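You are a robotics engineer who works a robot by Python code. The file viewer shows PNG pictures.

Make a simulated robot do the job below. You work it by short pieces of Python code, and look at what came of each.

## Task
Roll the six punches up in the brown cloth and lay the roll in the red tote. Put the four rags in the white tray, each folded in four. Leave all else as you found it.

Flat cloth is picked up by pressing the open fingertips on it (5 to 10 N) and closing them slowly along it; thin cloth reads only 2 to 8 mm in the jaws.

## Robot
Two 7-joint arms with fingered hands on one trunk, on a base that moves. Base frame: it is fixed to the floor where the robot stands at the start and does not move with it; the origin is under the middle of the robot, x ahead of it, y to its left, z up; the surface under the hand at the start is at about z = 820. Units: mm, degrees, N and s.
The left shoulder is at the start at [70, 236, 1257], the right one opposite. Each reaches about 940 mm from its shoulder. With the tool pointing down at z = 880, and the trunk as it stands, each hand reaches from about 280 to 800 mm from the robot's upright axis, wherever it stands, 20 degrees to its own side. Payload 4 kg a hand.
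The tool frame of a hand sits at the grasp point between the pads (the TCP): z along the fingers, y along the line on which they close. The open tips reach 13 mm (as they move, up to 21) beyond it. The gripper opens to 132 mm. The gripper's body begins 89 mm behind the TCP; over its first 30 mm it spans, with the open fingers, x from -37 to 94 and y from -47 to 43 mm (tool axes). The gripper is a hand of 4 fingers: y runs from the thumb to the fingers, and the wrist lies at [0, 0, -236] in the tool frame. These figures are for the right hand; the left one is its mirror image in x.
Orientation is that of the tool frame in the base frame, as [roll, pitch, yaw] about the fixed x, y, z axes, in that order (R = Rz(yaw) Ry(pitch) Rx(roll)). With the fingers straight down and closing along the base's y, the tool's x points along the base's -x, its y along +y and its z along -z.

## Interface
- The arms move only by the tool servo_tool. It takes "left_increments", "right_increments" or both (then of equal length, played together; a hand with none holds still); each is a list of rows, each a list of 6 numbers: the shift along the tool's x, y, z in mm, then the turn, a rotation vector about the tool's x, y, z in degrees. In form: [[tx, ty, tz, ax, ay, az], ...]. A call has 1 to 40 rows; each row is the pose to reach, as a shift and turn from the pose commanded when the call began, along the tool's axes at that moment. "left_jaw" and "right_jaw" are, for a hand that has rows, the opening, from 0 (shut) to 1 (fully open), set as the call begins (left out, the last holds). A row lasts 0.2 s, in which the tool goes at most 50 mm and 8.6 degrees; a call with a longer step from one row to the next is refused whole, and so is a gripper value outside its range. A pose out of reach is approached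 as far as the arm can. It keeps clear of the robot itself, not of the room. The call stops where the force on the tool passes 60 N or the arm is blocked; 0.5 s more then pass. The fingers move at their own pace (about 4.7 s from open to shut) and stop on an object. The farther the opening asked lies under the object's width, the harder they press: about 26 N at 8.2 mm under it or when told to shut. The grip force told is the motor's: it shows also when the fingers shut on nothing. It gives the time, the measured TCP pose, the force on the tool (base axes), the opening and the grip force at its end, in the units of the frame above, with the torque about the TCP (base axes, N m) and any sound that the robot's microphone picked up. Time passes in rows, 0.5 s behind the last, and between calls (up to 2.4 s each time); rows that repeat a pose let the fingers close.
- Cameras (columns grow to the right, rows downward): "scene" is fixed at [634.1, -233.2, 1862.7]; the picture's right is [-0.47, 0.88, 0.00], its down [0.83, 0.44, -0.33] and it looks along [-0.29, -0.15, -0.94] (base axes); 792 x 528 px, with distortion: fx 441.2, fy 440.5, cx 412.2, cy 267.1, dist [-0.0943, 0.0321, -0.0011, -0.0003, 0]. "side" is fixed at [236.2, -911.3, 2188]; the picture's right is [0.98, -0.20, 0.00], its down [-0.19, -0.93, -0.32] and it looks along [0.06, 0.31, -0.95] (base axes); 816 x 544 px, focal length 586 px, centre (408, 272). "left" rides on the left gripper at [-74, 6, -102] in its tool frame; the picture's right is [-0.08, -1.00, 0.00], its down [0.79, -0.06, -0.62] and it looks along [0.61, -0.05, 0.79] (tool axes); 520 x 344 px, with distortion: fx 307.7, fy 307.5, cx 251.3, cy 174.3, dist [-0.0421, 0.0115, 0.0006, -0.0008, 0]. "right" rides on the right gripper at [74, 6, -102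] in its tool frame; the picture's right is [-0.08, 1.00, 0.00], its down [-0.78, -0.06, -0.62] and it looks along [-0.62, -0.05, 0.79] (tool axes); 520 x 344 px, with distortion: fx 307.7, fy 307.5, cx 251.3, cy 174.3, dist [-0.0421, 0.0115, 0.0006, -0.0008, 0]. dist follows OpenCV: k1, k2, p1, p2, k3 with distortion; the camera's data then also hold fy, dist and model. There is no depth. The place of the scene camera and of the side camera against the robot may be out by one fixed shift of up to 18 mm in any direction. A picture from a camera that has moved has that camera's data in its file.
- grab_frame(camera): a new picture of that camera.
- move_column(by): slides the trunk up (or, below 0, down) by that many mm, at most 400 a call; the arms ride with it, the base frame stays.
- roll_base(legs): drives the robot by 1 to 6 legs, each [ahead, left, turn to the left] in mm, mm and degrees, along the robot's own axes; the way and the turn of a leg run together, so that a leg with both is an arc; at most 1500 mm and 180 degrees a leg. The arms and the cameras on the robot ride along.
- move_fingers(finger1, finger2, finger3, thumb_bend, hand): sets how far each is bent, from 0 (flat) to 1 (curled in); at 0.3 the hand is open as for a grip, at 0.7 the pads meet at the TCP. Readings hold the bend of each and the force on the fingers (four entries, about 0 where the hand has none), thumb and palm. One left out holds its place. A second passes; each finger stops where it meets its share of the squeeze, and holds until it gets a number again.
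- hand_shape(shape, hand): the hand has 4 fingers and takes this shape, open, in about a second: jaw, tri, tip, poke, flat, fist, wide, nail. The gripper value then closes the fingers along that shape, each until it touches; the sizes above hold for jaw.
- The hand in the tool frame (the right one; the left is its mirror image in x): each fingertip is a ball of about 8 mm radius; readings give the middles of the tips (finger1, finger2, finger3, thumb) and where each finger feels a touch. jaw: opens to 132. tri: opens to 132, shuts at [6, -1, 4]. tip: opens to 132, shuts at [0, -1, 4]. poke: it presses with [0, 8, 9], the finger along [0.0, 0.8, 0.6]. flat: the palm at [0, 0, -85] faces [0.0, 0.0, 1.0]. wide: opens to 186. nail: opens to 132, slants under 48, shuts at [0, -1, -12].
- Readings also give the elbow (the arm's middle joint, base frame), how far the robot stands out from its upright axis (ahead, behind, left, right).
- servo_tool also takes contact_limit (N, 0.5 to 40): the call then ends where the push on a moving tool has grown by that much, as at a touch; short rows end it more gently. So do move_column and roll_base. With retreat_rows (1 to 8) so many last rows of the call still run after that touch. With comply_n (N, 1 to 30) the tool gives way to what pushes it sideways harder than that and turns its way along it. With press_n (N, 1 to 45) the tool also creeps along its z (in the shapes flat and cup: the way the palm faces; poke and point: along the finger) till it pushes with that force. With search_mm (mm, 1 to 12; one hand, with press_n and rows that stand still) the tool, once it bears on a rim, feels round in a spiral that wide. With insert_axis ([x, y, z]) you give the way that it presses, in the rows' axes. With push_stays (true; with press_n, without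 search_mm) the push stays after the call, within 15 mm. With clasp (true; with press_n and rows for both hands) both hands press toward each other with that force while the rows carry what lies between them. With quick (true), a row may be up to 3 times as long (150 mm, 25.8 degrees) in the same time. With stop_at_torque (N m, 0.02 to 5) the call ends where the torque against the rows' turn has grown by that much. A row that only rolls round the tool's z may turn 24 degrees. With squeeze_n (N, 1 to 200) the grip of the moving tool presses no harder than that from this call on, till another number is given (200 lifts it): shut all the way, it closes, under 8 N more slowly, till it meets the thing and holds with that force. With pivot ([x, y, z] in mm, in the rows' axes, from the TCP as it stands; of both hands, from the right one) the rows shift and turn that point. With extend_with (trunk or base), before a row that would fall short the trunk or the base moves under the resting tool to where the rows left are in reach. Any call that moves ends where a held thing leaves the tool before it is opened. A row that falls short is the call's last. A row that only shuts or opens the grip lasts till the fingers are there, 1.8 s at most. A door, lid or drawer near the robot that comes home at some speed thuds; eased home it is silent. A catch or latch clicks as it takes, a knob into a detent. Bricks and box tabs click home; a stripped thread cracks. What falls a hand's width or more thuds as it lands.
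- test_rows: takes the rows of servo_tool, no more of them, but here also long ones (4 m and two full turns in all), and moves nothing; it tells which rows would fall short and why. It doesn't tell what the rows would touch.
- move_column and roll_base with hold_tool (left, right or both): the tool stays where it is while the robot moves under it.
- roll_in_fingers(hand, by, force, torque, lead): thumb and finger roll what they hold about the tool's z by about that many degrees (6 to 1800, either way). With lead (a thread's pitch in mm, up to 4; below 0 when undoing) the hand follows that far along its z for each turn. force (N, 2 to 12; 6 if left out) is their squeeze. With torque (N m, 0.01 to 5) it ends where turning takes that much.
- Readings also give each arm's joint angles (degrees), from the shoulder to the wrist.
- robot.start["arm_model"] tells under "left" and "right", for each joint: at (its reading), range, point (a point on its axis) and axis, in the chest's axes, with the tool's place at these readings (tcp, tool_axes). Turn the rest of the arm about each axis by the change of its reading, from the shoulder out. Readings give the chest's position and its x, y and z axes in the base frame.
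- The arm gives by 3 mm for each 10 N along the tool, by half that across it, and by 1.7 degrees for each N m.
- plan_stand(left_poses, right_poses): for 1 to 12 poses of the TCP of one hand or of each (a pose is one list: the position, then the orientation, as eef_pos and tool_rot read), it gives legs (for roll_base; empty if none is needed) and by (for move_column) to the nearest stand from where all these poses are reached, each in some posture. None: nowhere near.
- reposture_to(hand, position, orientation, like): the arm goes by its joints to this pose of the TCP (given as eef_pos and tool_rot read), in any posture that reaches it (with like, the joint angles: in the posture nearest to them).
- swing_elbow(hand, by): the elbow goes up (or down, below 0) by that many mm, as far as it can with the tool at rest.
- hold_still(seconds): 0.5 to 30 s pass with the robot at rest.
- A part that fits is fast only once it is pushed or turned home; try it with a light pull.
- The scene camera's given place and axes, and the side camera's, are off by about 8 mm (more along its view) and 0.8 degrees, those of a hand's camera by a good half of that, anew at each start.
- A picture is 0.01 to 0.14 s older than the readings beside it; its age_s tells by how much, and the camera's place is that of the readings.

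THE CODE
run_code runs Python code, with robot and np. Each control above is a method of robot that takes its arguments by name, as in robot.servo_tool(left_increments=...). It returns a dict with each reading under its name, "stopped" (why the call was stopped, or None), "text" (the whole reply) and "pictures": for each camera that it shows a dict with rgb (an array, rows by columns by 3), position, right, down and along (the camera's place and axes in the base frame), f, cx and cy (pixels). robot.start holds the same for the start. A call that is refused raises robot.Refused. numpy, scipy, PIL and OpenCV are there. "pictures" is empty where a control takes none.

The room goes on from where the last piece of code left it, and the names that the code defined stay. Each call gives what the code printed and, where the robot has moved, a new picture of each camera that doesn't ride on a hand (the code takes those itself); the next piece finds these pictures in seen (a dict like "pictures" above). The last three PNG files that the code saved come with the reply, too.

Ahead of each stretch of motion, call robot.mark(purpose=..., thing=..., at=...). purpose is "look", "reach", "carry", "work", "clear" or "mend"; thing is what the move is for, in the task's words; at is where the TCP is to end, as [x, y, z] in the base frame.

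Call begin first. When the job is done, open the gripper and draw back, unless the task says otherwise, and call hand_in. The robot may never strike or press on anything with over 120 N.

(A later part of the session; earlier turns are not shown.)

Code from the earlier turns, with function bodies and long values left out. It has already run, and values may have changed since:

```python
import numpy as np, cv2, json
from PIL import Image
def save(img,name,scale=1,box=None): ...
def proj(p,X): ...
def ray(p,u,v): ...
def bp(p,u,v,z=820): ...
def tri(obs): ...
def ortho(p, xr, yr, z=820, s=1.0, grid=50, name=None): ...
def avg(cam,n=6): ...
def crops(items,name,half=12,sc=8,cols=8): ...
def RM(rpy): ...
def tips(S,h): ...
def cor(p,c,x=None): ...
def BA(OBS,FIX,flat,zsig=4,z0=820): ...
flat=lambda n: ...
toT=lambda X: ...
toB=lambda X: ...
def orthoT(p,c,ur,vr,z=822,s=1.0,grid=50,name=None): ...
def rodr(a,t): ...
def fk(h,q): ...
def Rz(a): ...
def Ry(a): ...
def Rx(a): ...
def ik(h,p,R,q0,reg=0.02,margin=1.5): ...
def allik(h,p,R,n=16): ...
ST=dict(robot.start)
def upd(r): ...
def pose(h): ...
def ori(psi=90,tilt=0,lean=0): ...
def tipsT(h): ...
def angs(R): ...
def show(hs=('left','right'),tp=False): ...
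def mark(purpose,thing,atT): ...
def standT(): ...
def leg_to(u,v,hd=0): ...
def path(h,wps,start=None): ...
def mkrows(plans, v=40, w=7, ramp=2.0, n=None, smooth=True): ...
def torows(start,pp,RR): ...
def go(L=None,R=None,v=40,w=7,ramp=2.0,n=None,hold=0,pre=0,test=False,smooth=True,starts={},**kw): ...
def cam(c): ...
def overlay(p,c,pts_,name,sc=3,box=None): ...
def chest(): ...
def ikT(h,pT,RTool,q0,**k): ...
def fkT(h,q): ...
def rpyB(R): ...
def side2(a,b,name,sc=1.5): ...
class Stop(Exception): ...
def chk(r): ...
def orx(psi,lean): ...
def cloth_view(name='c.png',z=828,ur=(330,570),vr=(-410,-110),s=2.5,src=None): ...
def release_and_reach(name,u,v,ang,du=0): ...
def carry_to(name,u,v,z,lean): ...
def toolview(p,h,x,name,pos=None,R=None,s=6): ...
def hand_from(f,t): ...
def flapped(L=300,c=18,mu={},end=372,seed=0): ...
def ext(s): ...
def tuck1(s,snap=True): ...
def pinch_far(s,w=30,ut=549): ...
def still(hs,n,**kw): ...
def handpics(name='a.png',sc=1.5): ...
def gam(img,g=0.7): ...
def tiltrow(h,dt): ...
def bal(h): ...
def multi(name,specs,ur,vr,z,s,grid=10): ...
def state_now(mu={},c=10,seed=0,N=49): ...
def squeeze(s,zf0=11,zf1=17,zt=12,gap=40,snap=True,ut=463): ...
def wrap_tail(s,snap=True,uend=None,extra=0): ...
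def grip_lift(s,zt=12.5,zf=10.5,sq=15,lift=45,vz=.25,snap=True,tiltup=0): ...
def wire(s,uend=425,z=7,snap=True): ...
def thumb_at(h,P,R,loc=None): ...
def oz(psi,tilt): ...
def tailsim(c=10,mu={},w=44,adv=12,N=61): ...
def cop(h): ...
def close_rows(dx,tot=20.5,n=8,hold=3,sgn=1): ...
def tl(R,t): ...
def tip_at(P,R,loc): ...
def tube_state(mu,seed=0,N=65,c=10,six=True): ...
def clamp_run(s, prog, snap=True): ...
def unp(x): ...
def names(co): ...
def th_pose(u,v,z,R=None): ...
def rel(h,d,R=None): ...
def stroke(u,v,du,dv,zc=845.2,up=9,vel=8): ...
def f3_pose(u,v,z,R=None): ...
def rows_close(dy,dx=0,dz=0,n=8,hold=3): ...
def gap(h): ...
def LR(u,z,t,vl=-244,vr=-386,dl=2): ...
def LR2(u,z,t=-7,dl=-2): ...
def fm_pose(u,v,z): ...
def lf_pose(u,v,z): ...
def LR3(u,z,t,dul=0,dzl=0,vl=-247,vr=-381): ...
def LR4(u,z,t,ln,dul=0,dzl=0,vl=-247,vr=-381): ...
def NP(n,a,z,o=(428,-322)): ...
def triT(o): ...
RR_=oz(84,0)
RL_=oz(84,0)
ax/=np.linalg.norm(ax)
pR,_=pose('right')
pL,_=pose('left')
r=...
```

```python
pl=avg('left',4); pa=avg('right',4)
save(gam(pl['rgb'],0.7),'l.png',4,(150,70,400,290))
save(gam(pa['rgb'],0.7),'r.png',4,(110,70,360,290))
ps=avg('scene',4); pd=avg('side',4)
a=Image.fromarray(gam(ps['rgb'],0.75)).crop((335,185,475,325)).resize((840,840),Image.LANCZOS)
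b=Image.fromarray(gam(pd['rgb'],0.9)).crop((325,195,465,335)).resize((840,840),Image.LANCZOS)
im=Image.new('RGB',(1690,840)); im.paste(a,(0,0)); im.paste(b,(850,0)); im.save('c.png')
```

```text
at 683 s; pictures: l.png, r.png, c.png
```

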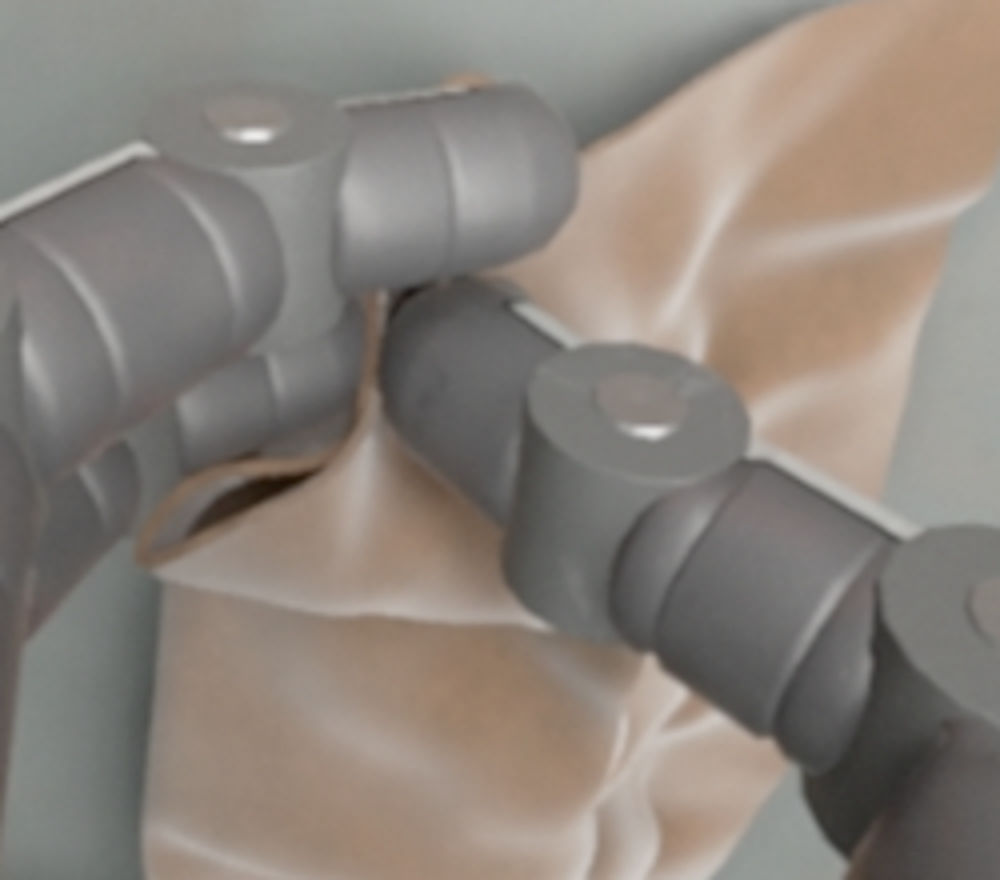

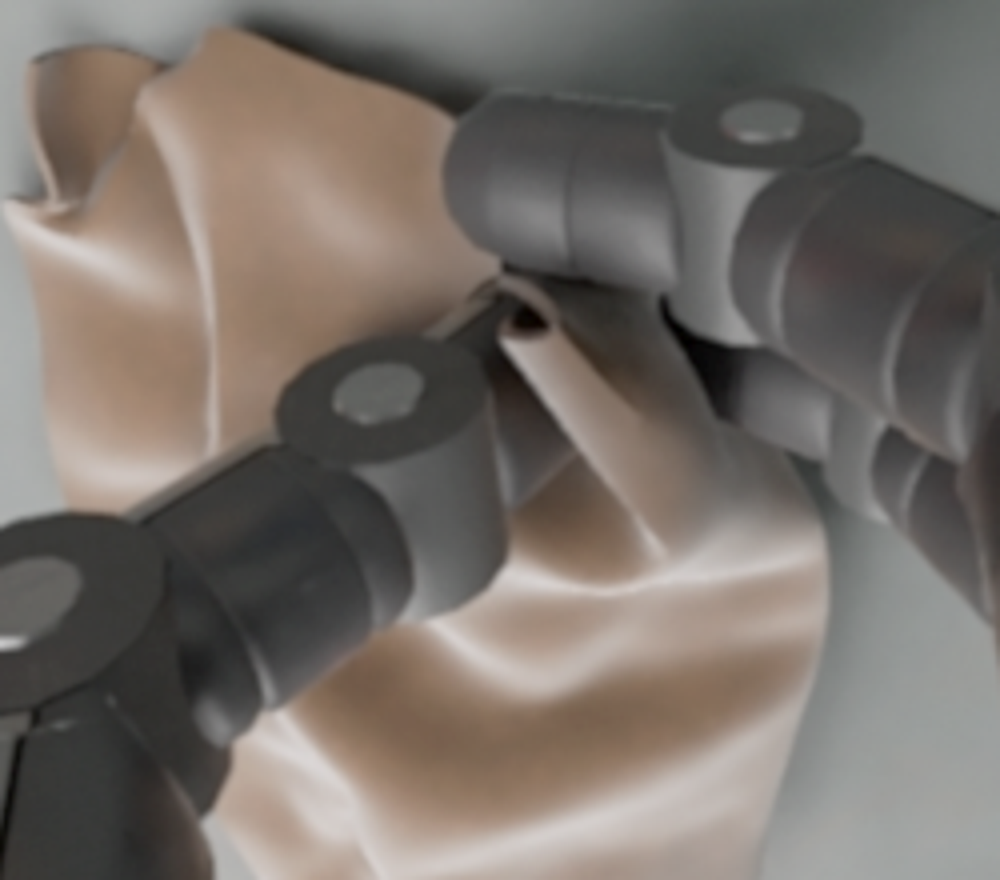

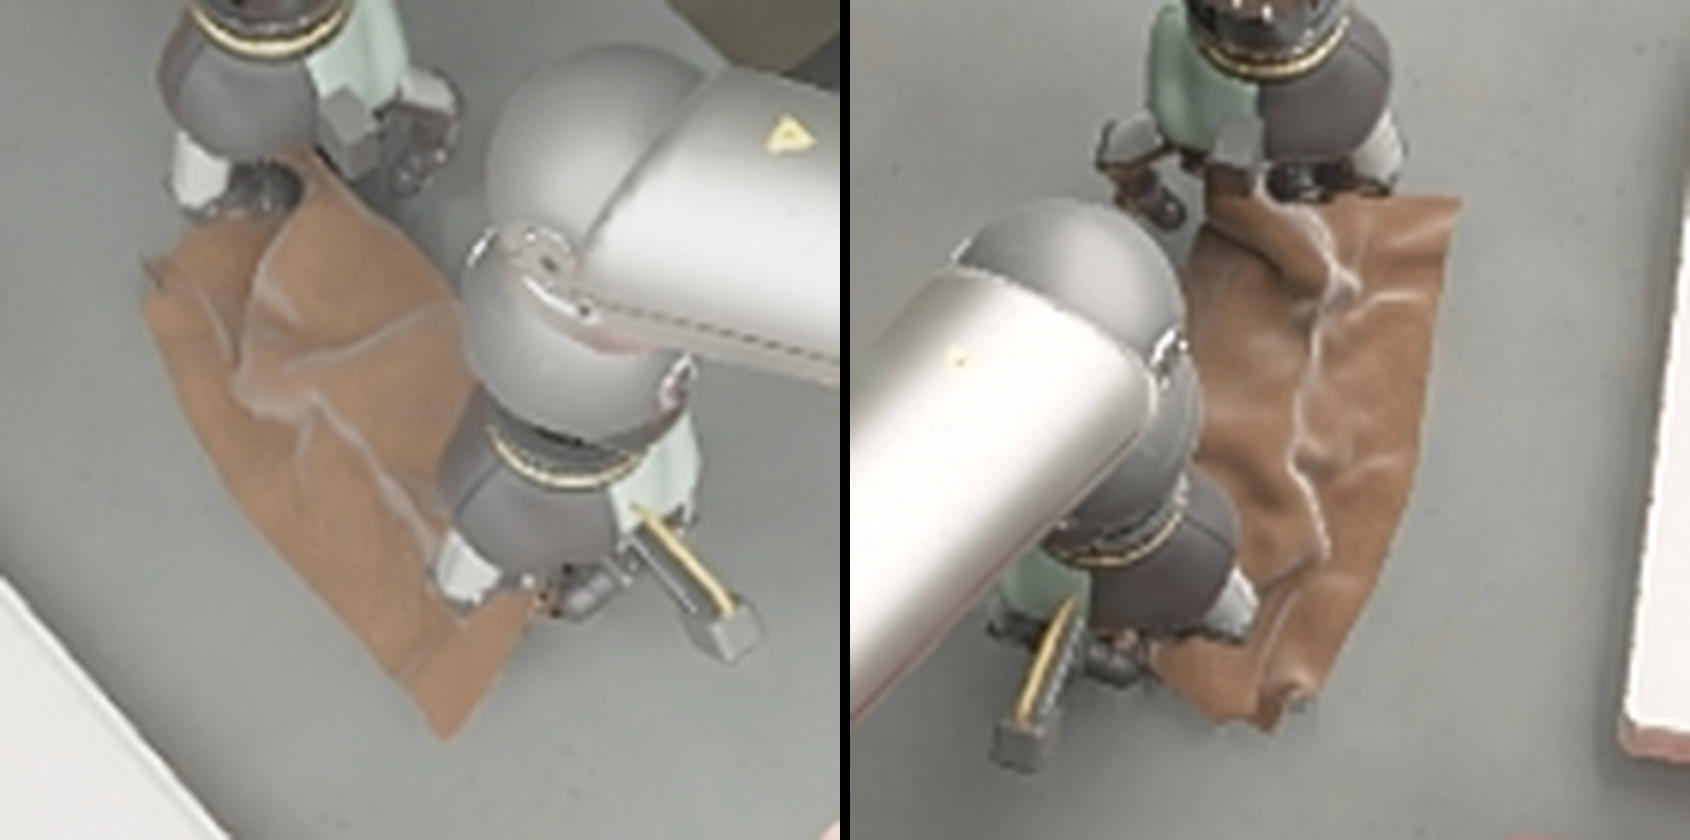

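```python
mark('carry','roll of punches',(395,-406,880))
r=go(R=[rel('right',ax*3+np.array([0,0,15]),RR_)],L=[rel('left',-ax*3+np.array([0,0,15]),RL_)],v=4,hold=2)
show(tp=True); print(gap('left'),gap('right'))
for h in ('left','right'):
    print({k:ST[k] for k in ST if k.startswith(h) and ('mean' in k)})
pa,pl=handpics('a.png',1.5)
def ext(name='c.png',bs=(335,185,475,325),bd=(325,195,465,335)):
    ps=avg('scene',3); pd=avg('side',3)
    a=Image.fromarray(gam(ps['rgb'],0.75)).crop(bs).resize((840,840),Image.LANCZOS)
    b=Image.fromarray(gam(pd['rgb'],0.9)).crop(bd).resize((840,840),Image.LANCZOS)
    im=Image.new('RGB',(1690,840)); im.paste(a,(0,0)); im.paste(b,(850,0)); im.save(name)
ext()
```

```text
left T [ 422.8 -230.8  879.2] psi,tilt,lean [84.2  0.3  0.1] F [ 0.1 -0.3 -0.7] w 8.2 g 0.0 ff [0.1, 0.1, 0.0, 0.0, 0.1, 0.0] q [  97.   11. -112.   89.  -70.    7.  -18.]
   tips [[-23.5, -2.0, -2.1], [-0.2, 13.8, 2.3], [23.1, 41.5, 4.9], [-0.8, -3.2, 0.2]] bend [0.76, 0.67, 0.5, 0.73] T [[427.2, -207.7, 881.3], [409.1, -229.2, 877.0], [379.1, -249.6, 874.5], [426.1, -230.4, 879.0]]
right T [ 394.9 -407.3  878.7] psi,tilt,lean [84.   0.2  0.4] F [ 0.2  1.1 -0.9] w 8.2 g 0.0 ff [0.0, 0.1, 0.0, 0.1, 0.1, 0.1] q [  99.   31. -114.  105.  -69.    2.  -11.]
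   tips [[22.8, -1.8, -1.6], [-0.1, 15.1, 2.8], [-23.3, 42.0, 5.3], [-0.3, -4.3, 0.2]] bend [0.76, 0.66, 0.5, 0.72] T [[394.3, -430.2, 880.1], [379.9, -405.6, 876.0], [355.6, -379.7, 873.7], [399.2, -407.5, 878.5]]
t 684.8 stopped None []
17.1 19.6
{'left_mean force': [-0.21, -0.29, -0.65]}
{'right_mean force': [0.57, 1.06, -1.04]}
at 685 s; pictures: scene, side, a.png, c.png
```

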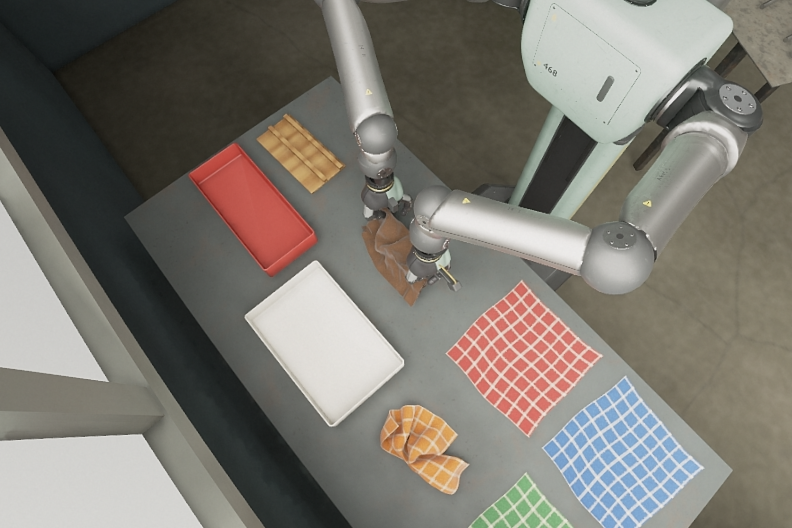

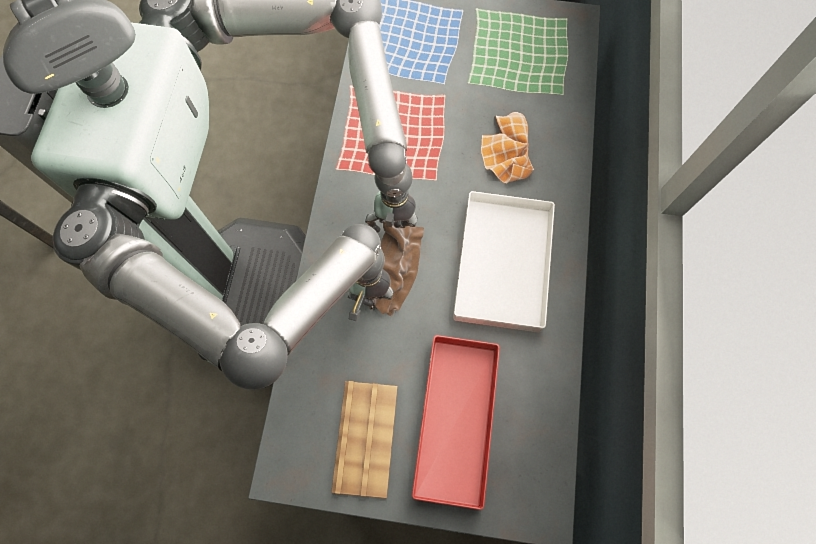

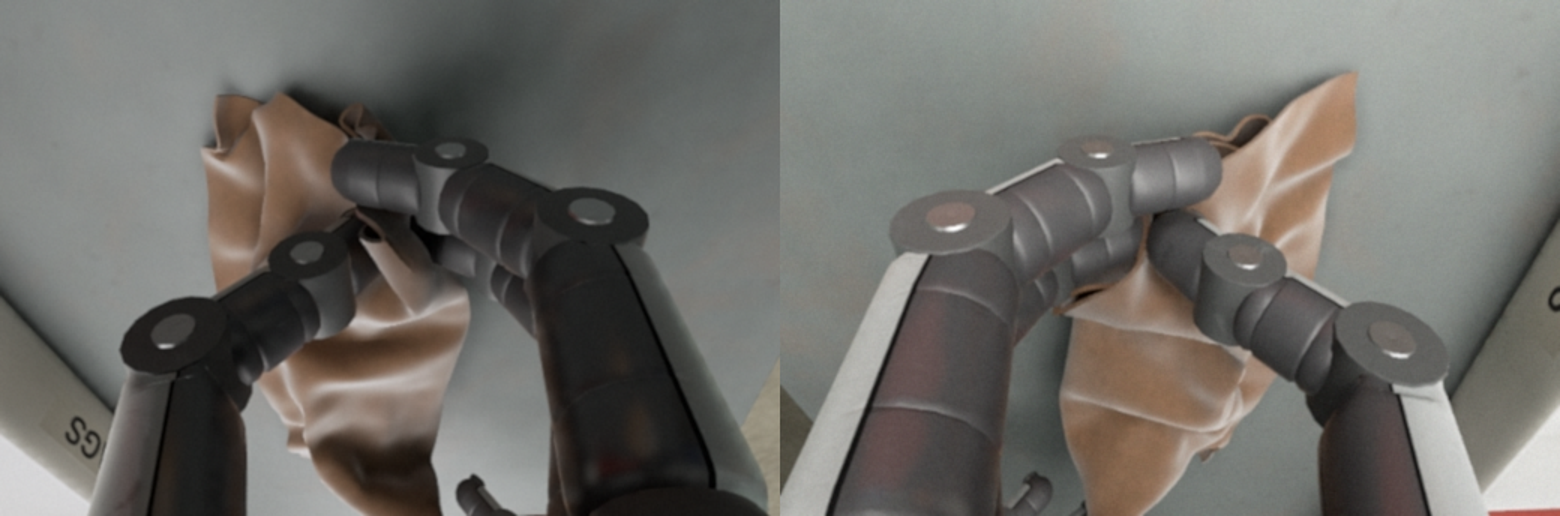

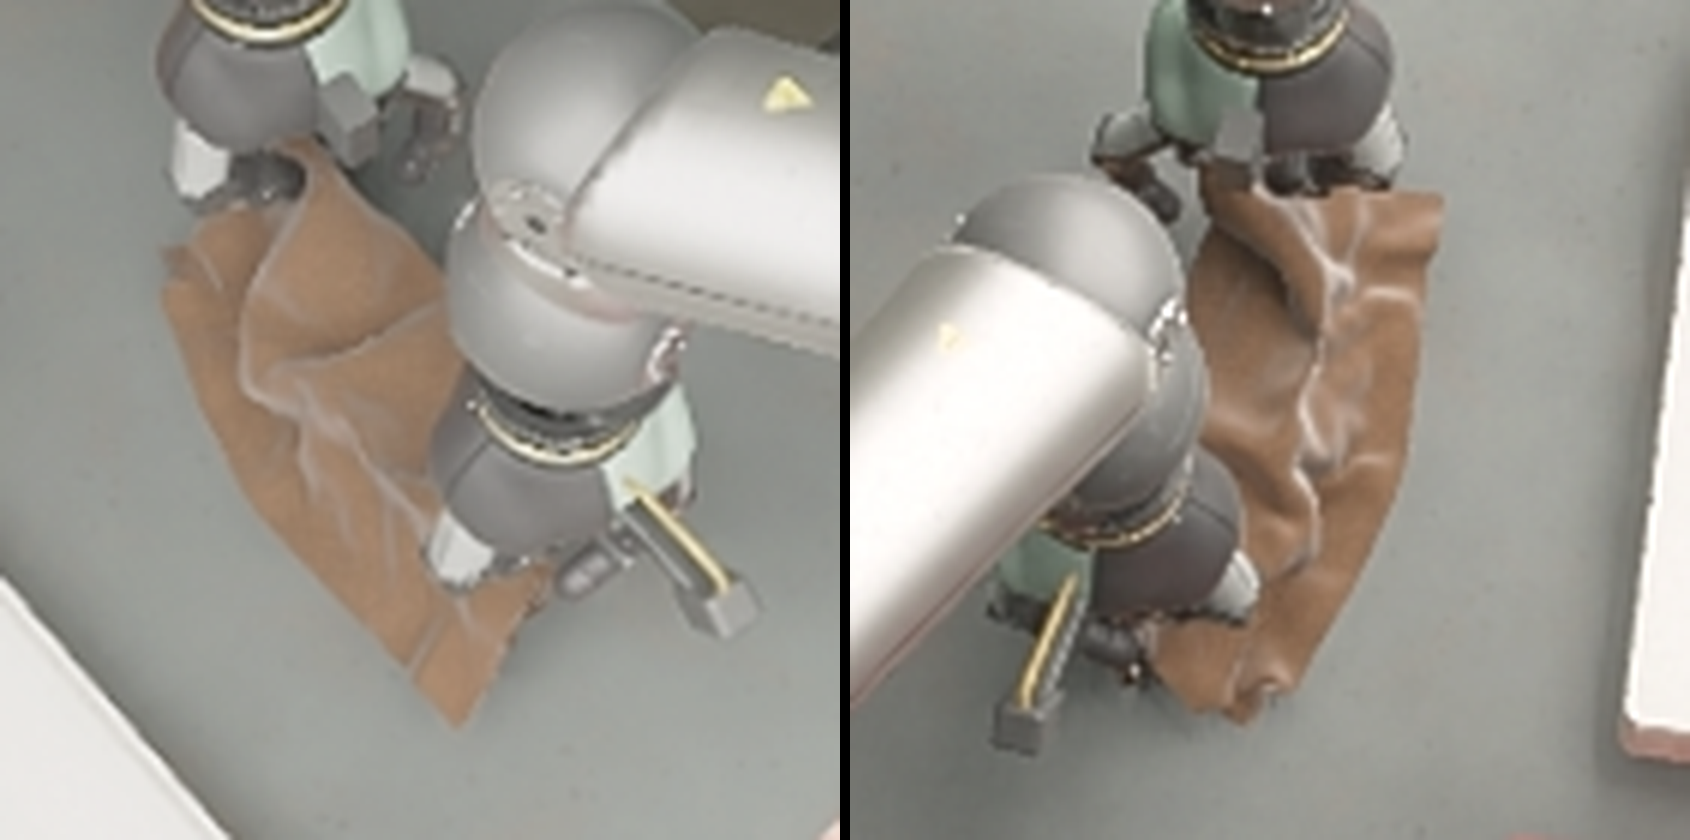

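```python
ps=avg('scene',4); pd=avg('side',4); pl=avg('left',4); pa=avg('right',4)
multi('m.png',[(ps,'scene'),(pd,'side')],(340,540),(-470,-170),832,3.0,20)
multi('h.png',[(pa,'right'),(pl,'left')],(340,540),(-470,-170),828,3.0,20)
im=Image.new('RGB',(2080,688)); im.paste(Image.fromarray(gam(pa['rgb'],.7)).resize((1040,688),Image.LANCZOS),(0,0)); im.paste(Image.fromarray(gam(pl['rgb'],.7)).resize((1040,688),Image.LANCZOS),(1040,0)); im.save('a.png')
```

```text
at 685 s; pictures: m.png, h.png
```

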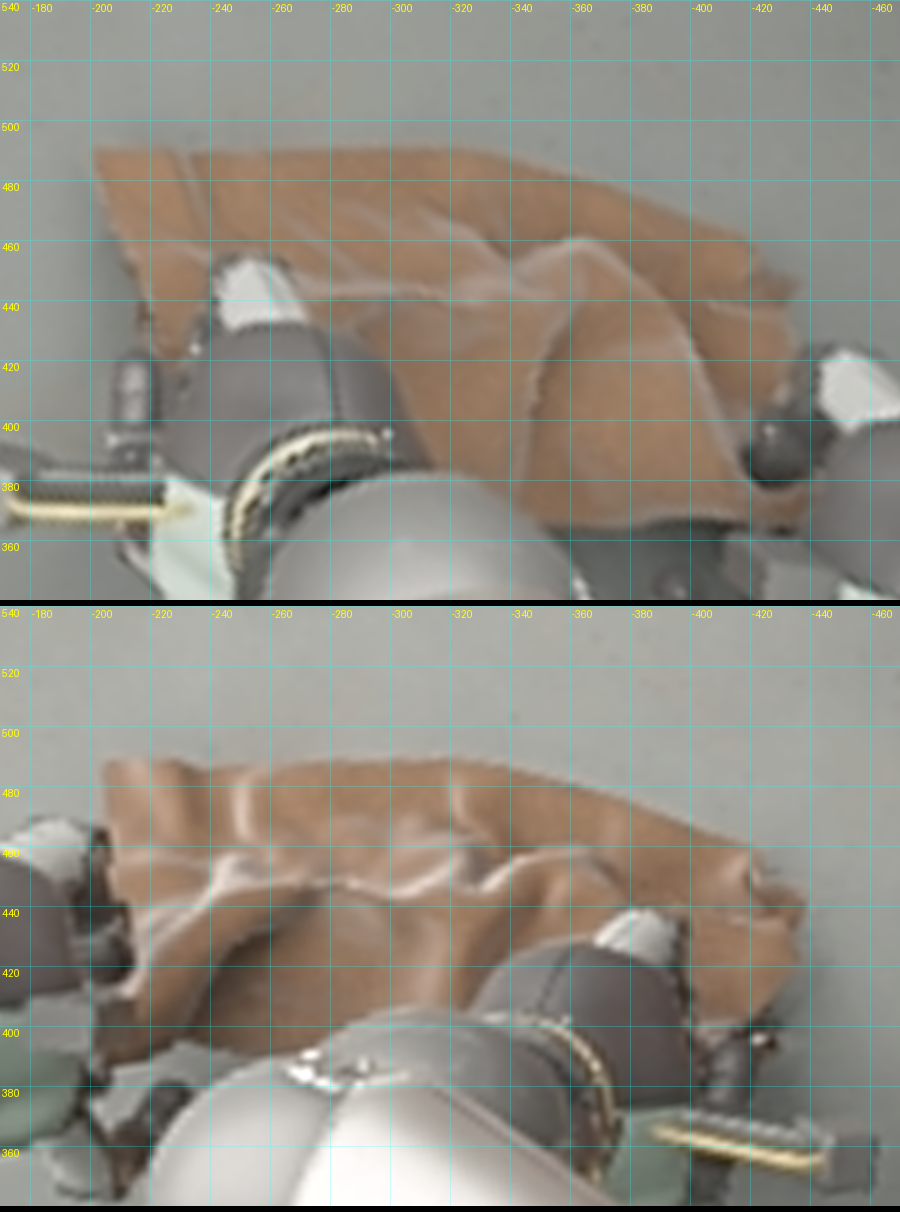

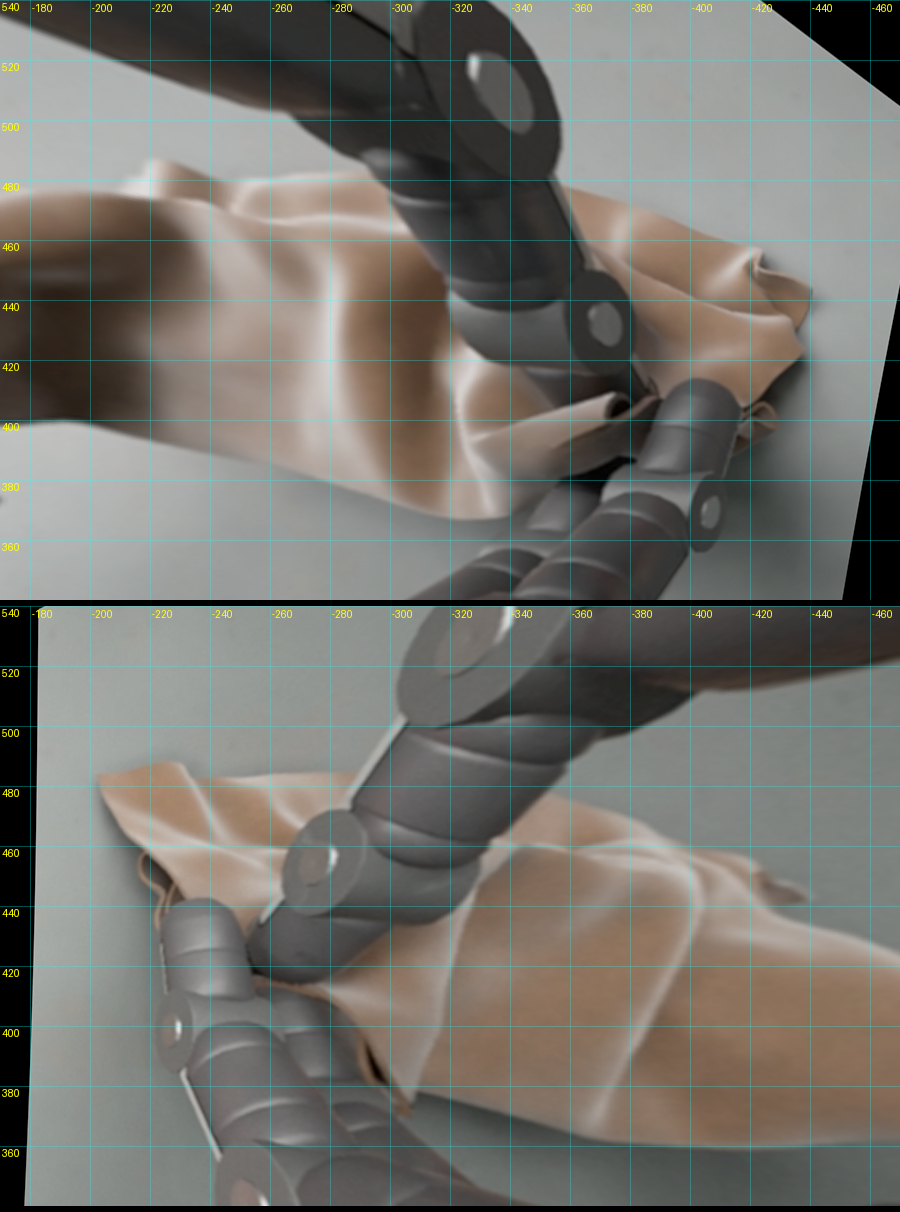

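```python
mark('carry','roll of punches',(395,-406,891))
r=go(R=[rel('right',np.array([0,0,12]),RR_)],v=4,hold=2)
show(tp=True); print(gap('left'),gap('right'))
for h in ('left','right'):
    print({k:ST[k] for k in ST if k.startswith(h) and ('mean' in k)})
pa,pl=handpics('a.png',1.5)
ext()
```

```text
left T [ 422.7 -230.9  879.2] psi,tilt,lean [84.2  0.3  0.1] F [-0.  -0.2 -0.4] w 8.2 g 0.1 ff [0.1, 0.0, 0.0, 0.0, 0.1, 0.1] q [  97.   11. -112.   89.  -70.    7.  -18.]
   tips [[-23.5, -2.0, -2.1], [-0.2, 13.8, 2.3], [23.1, 41.5, 4.9], [-0.8, -3.2, 0.2]] bend [0.76, 0.67, 0.5, 0.73] T [[427.1, -207.7, 881.3], [409.0, -229.3, 877.0], [379.0, -249.6, 874.5], [426.0, -230.4, 879.0]]
right T [ 395.1 -407.7  890.8] psi,tilt,lean [84.   0.1 -0.3] F [-0.1  1.2 -0.6] w 8.2 g 0.1 ff [0.0, 0.0, 0.0, 0.0, 0.1, 0.0] q [ 100.   31. -113.  106.  -71.    3.  -10.]
   tips [[22.8, -1.8, -1.6], [-0.4, 14.0, 3.9], [-23.3, 42.0, 5.3], [-0.3, -4.3, 0.2]] bend [0.76, 0.67, 0.5, 0.72] T [[394.5, -430.5, 892.5], [381.2, -405.8, 886.9], [355.7, -380.1, 885.5], [399.4, -407.8, 890.6]]
t 686.2 stopped None []
17.1 18.7
{'left_mean force': [-0.18, -0.21, -0.45]}
{'right_mean force': [0.29, 1.22, -0.57]}
at 686 s; pictures: scene, side, a.png, c.png
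```

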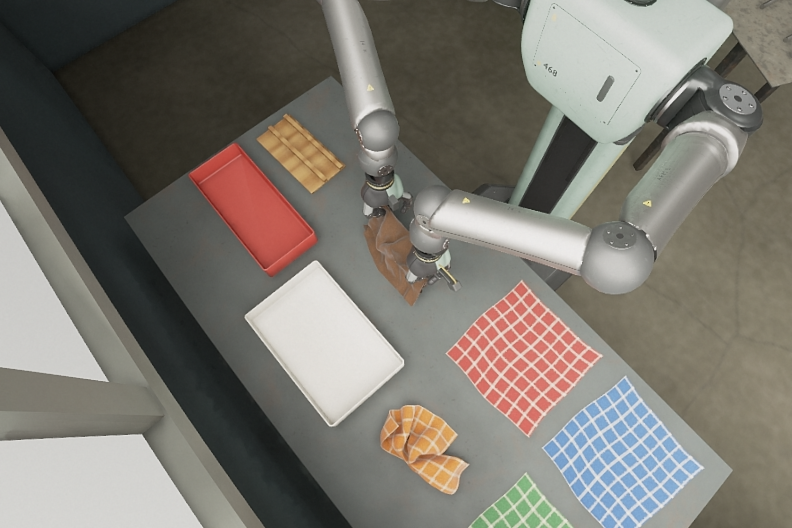

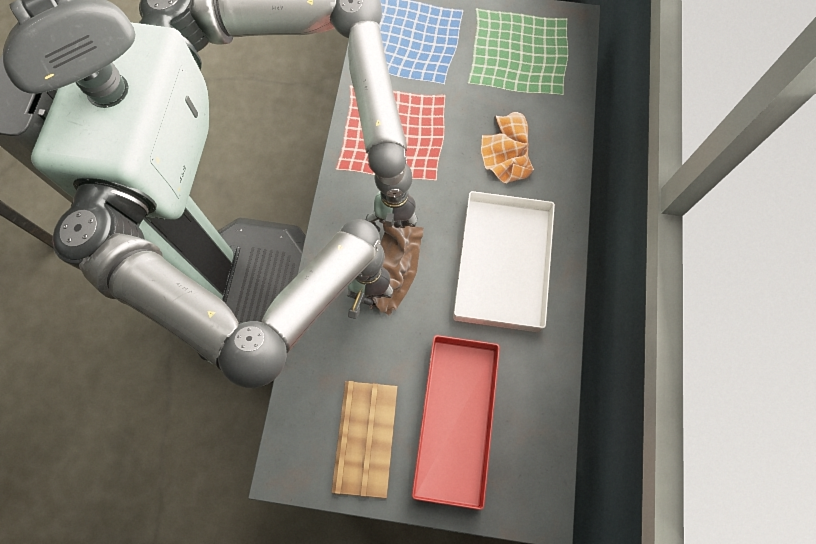

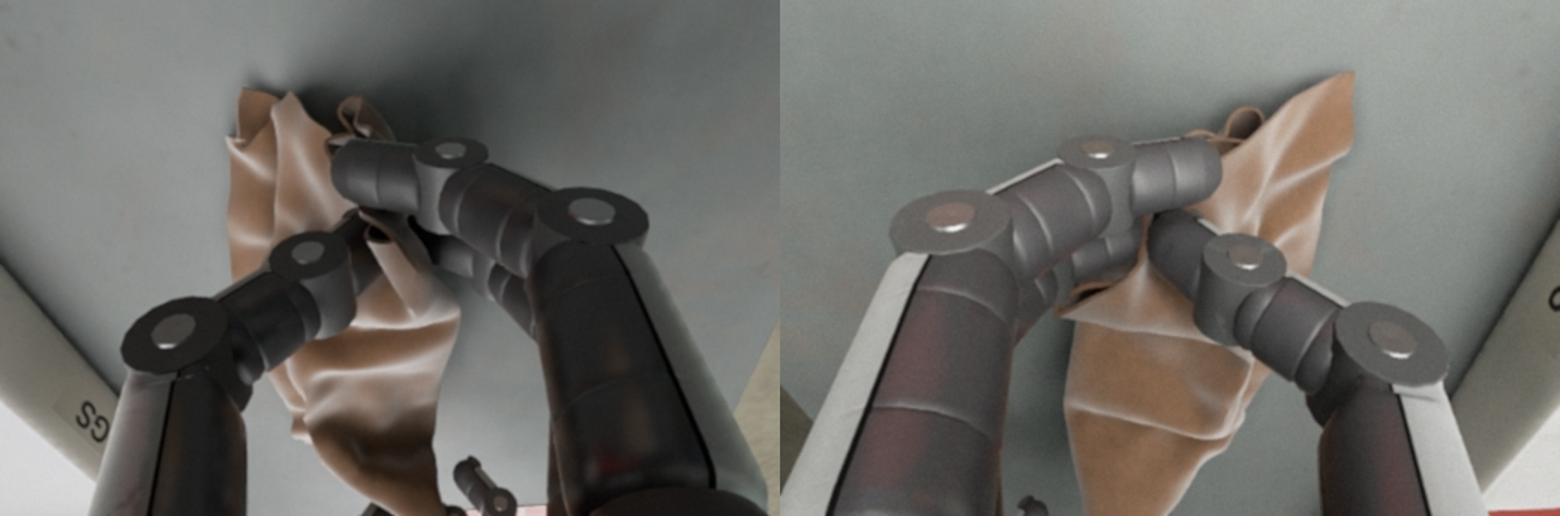

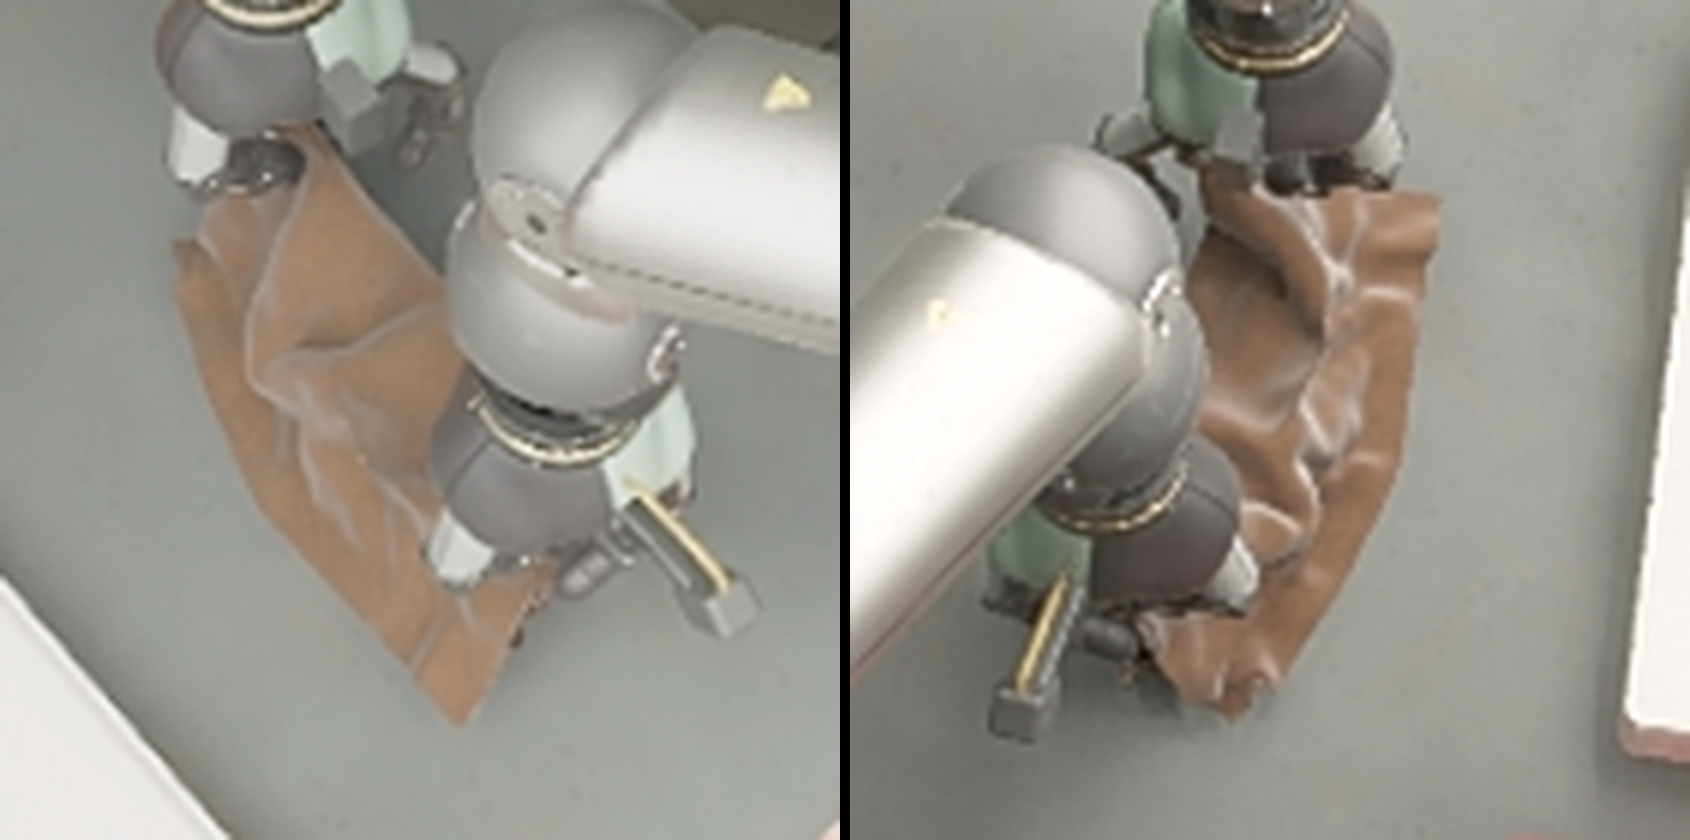

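```python
mark('mend','roll of punches',(395,-407,891))
upd(robot.move_fingers(finger1=0.45,hand='right')); upd(robot.move_fingers(finger1=0.45,hand='left'))
upd(robot.hold_still(seconds=1.5))
show(tp=True); print(gap('left'),gap('right'))
pl=avg('left',4); pa=avg('right',4)
save(gam(pl['rgb'],0.6),'l.png',4,(170,20,420,240))
save(gam(pa['rgb'],0.6),'r.png',4,(120,20,370,240))
```

```text
left T [ 422.7 -230.9  879.2] psi,tilt,lean [84.2  0.3  0.1] F [-0.1 -0.1 -0.3] w 42.5 g 0.0 ff [0.1, 0.0, 0.0, 0.0, 0.1, 0.0] q [  97.   11. -112.   89.  -70.    7.  -18.]
   tips [[-23.2, 48.5, 4.4], [-0.2, 13.8, 2.3], [23.1, 41.5, 4.9], [-0.8, -3.2, 0.2]] bend [0.45, 0.67, 0.5, 0.73] T [[376.8, -202.9, 875.1], [409.0, -229.3, 877.0], [379.0, -249.6, 874.5], [426.0, -230.4, 879.0]]
right T [ 395.  -407.6  890.7] psi,tilt,lean [84.   0.1 -0.3] F [-0.3  1.3 -0.6] w 42.5 g 0.0 ff [0.0, 0.0, 0.0, 0.0, 0.1, 0.0] q [ 100.   31. -113.  106.  -71.    3.  -10.]
   tips [[22.6, 49.3, 5.0], [-0.4, 14.0, 3.9], [-23.3, 42.0, 5.3], [-0.3, -4.3, 0.2]] bend [0.45, 0.67, 0.5, 0.72] T [[343.6, -424.9, 885.9], [381.1, -405.7, 886.8], [355.7, -380.1, 885.4], [399.3, -407.7, 890.5]]
t 690.5 stopped None []
17.1 18.7
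at 691 s; pictures: scene, side, l.png, r.png
```

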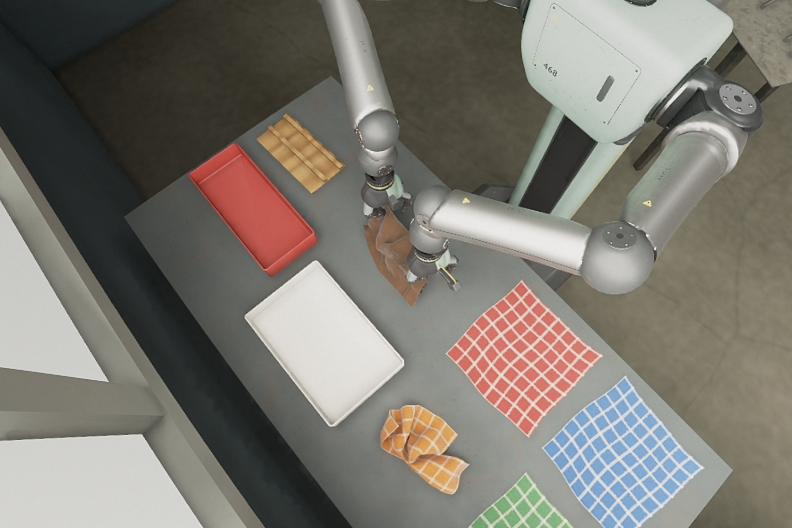

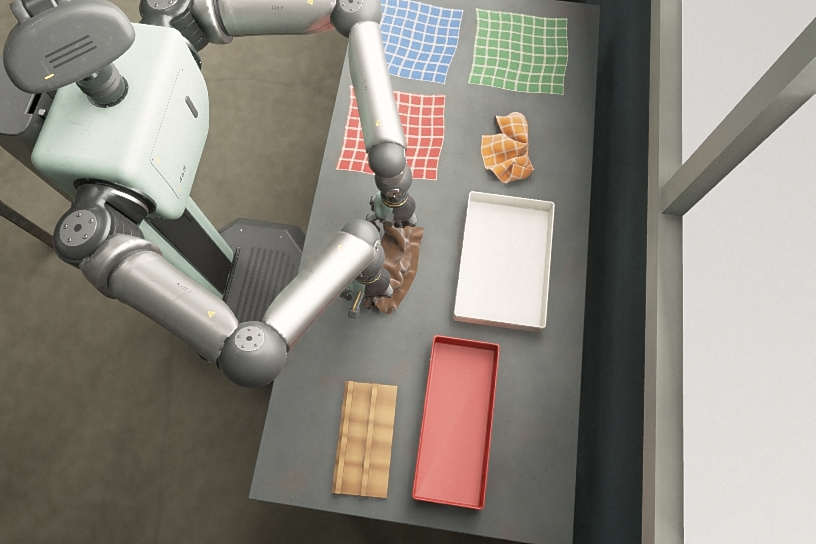

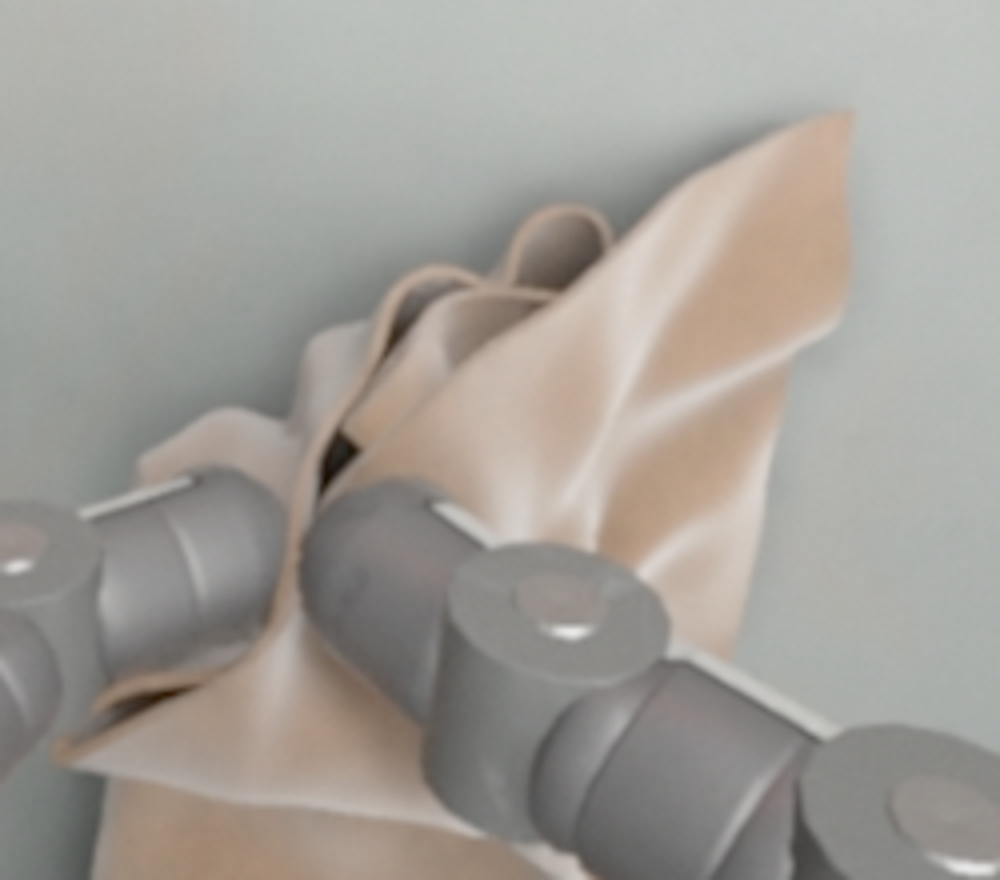

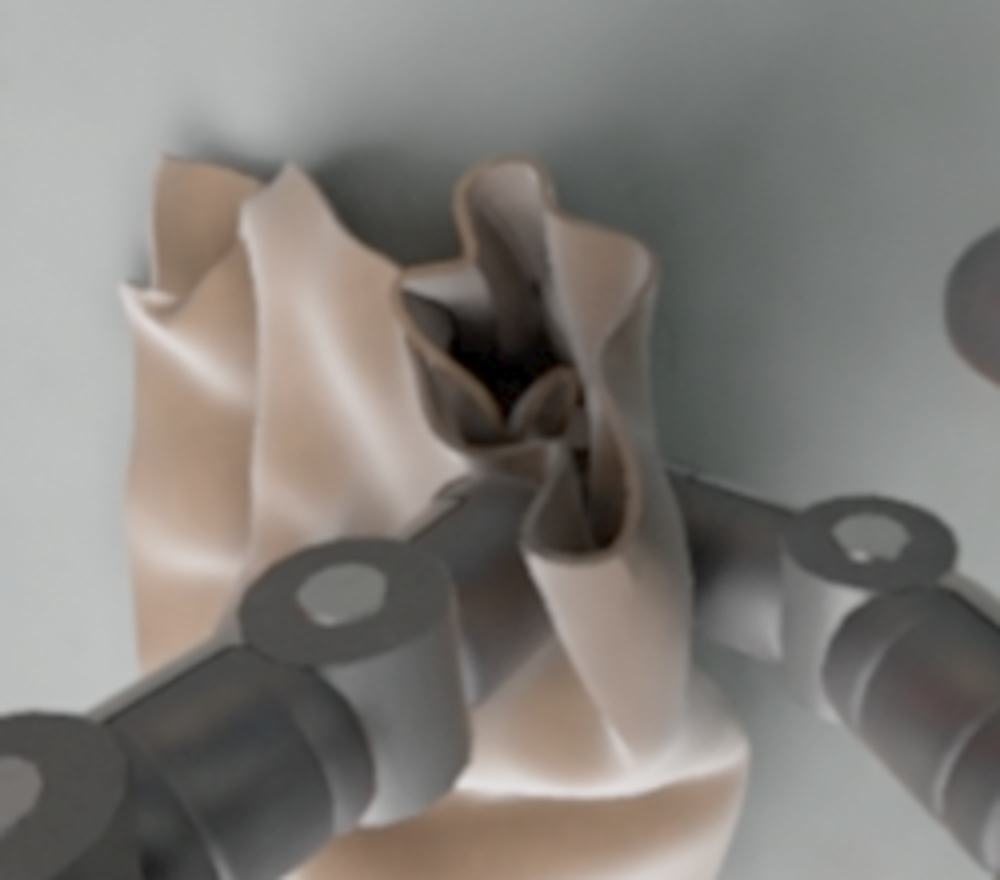

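```python
mark('mend','roll of punches',(397,-419,837))
chk(go(R=[((396,-411,868),RR_),((397,-419,838),RR_)],L=[((425,-227,860),RL_),((428,-222,835),RL_)],v=10))
chk(still(['left'],2,press_n=4))
r=upd(robot.servo_tool(left_increments=[[0.]*6]*12,left_jaw=0.72,press_n=4))
show(tp=True)
pa,pl=handpics('a.png',1.5)
```

```text
left T [ 428.2 -221.9  832. ] psi,tilt,lean [84.1 -0.2 -0.2] F [-0.7  0.1  3.4] w 94.9 g 0.1 ff [0.5, 0.0, 0.4, 0.0, 0.0, 0.0] q [  92.   11. -115.   86.  -66.    4.  -20.]
   tips [[-23.3, 55.0, 4.7], [0.4, 55.3, 5.0], [23.4, 55.7, 4.6], [0.1, -57.6, 3.9]] bend [0.41, 0.41, 0.41, 0.41] T [[375.9, -193.1, 827.0], [373.1, -216.6, 826.8], [370.4, -239.4, 827.3], [485.5, -227.9, 828.3]]
right T [ 397.4 -418.5  839.3] psi,tilt,lean [84.  -0.   0.1] F [-0.4  1.   1.2] w 42.5 g 0.1 ff [0.0, 0.0, 0.0, 0.0, 0.0, 0.0] q [  94.   31. -116.  102.  -66.   -1.  -14.]
   tips [[22.6, 49.3, 5.0], [-0.4, 14.0, 3.9], [-23.3, 42.0, 5.3], [-0.3, -4.3, 0.2]] bend [0.45, 0.67, 0.5, 0.72] T [[346.0, -435.9, 834.3], [383.5, -416.7, 835.4], [358.0, -391.0, 834.0], [401.7, -418.7, 839.1]]
t 697.5 stopped None []
at 698 s; pictures: scene, side, a.png
```

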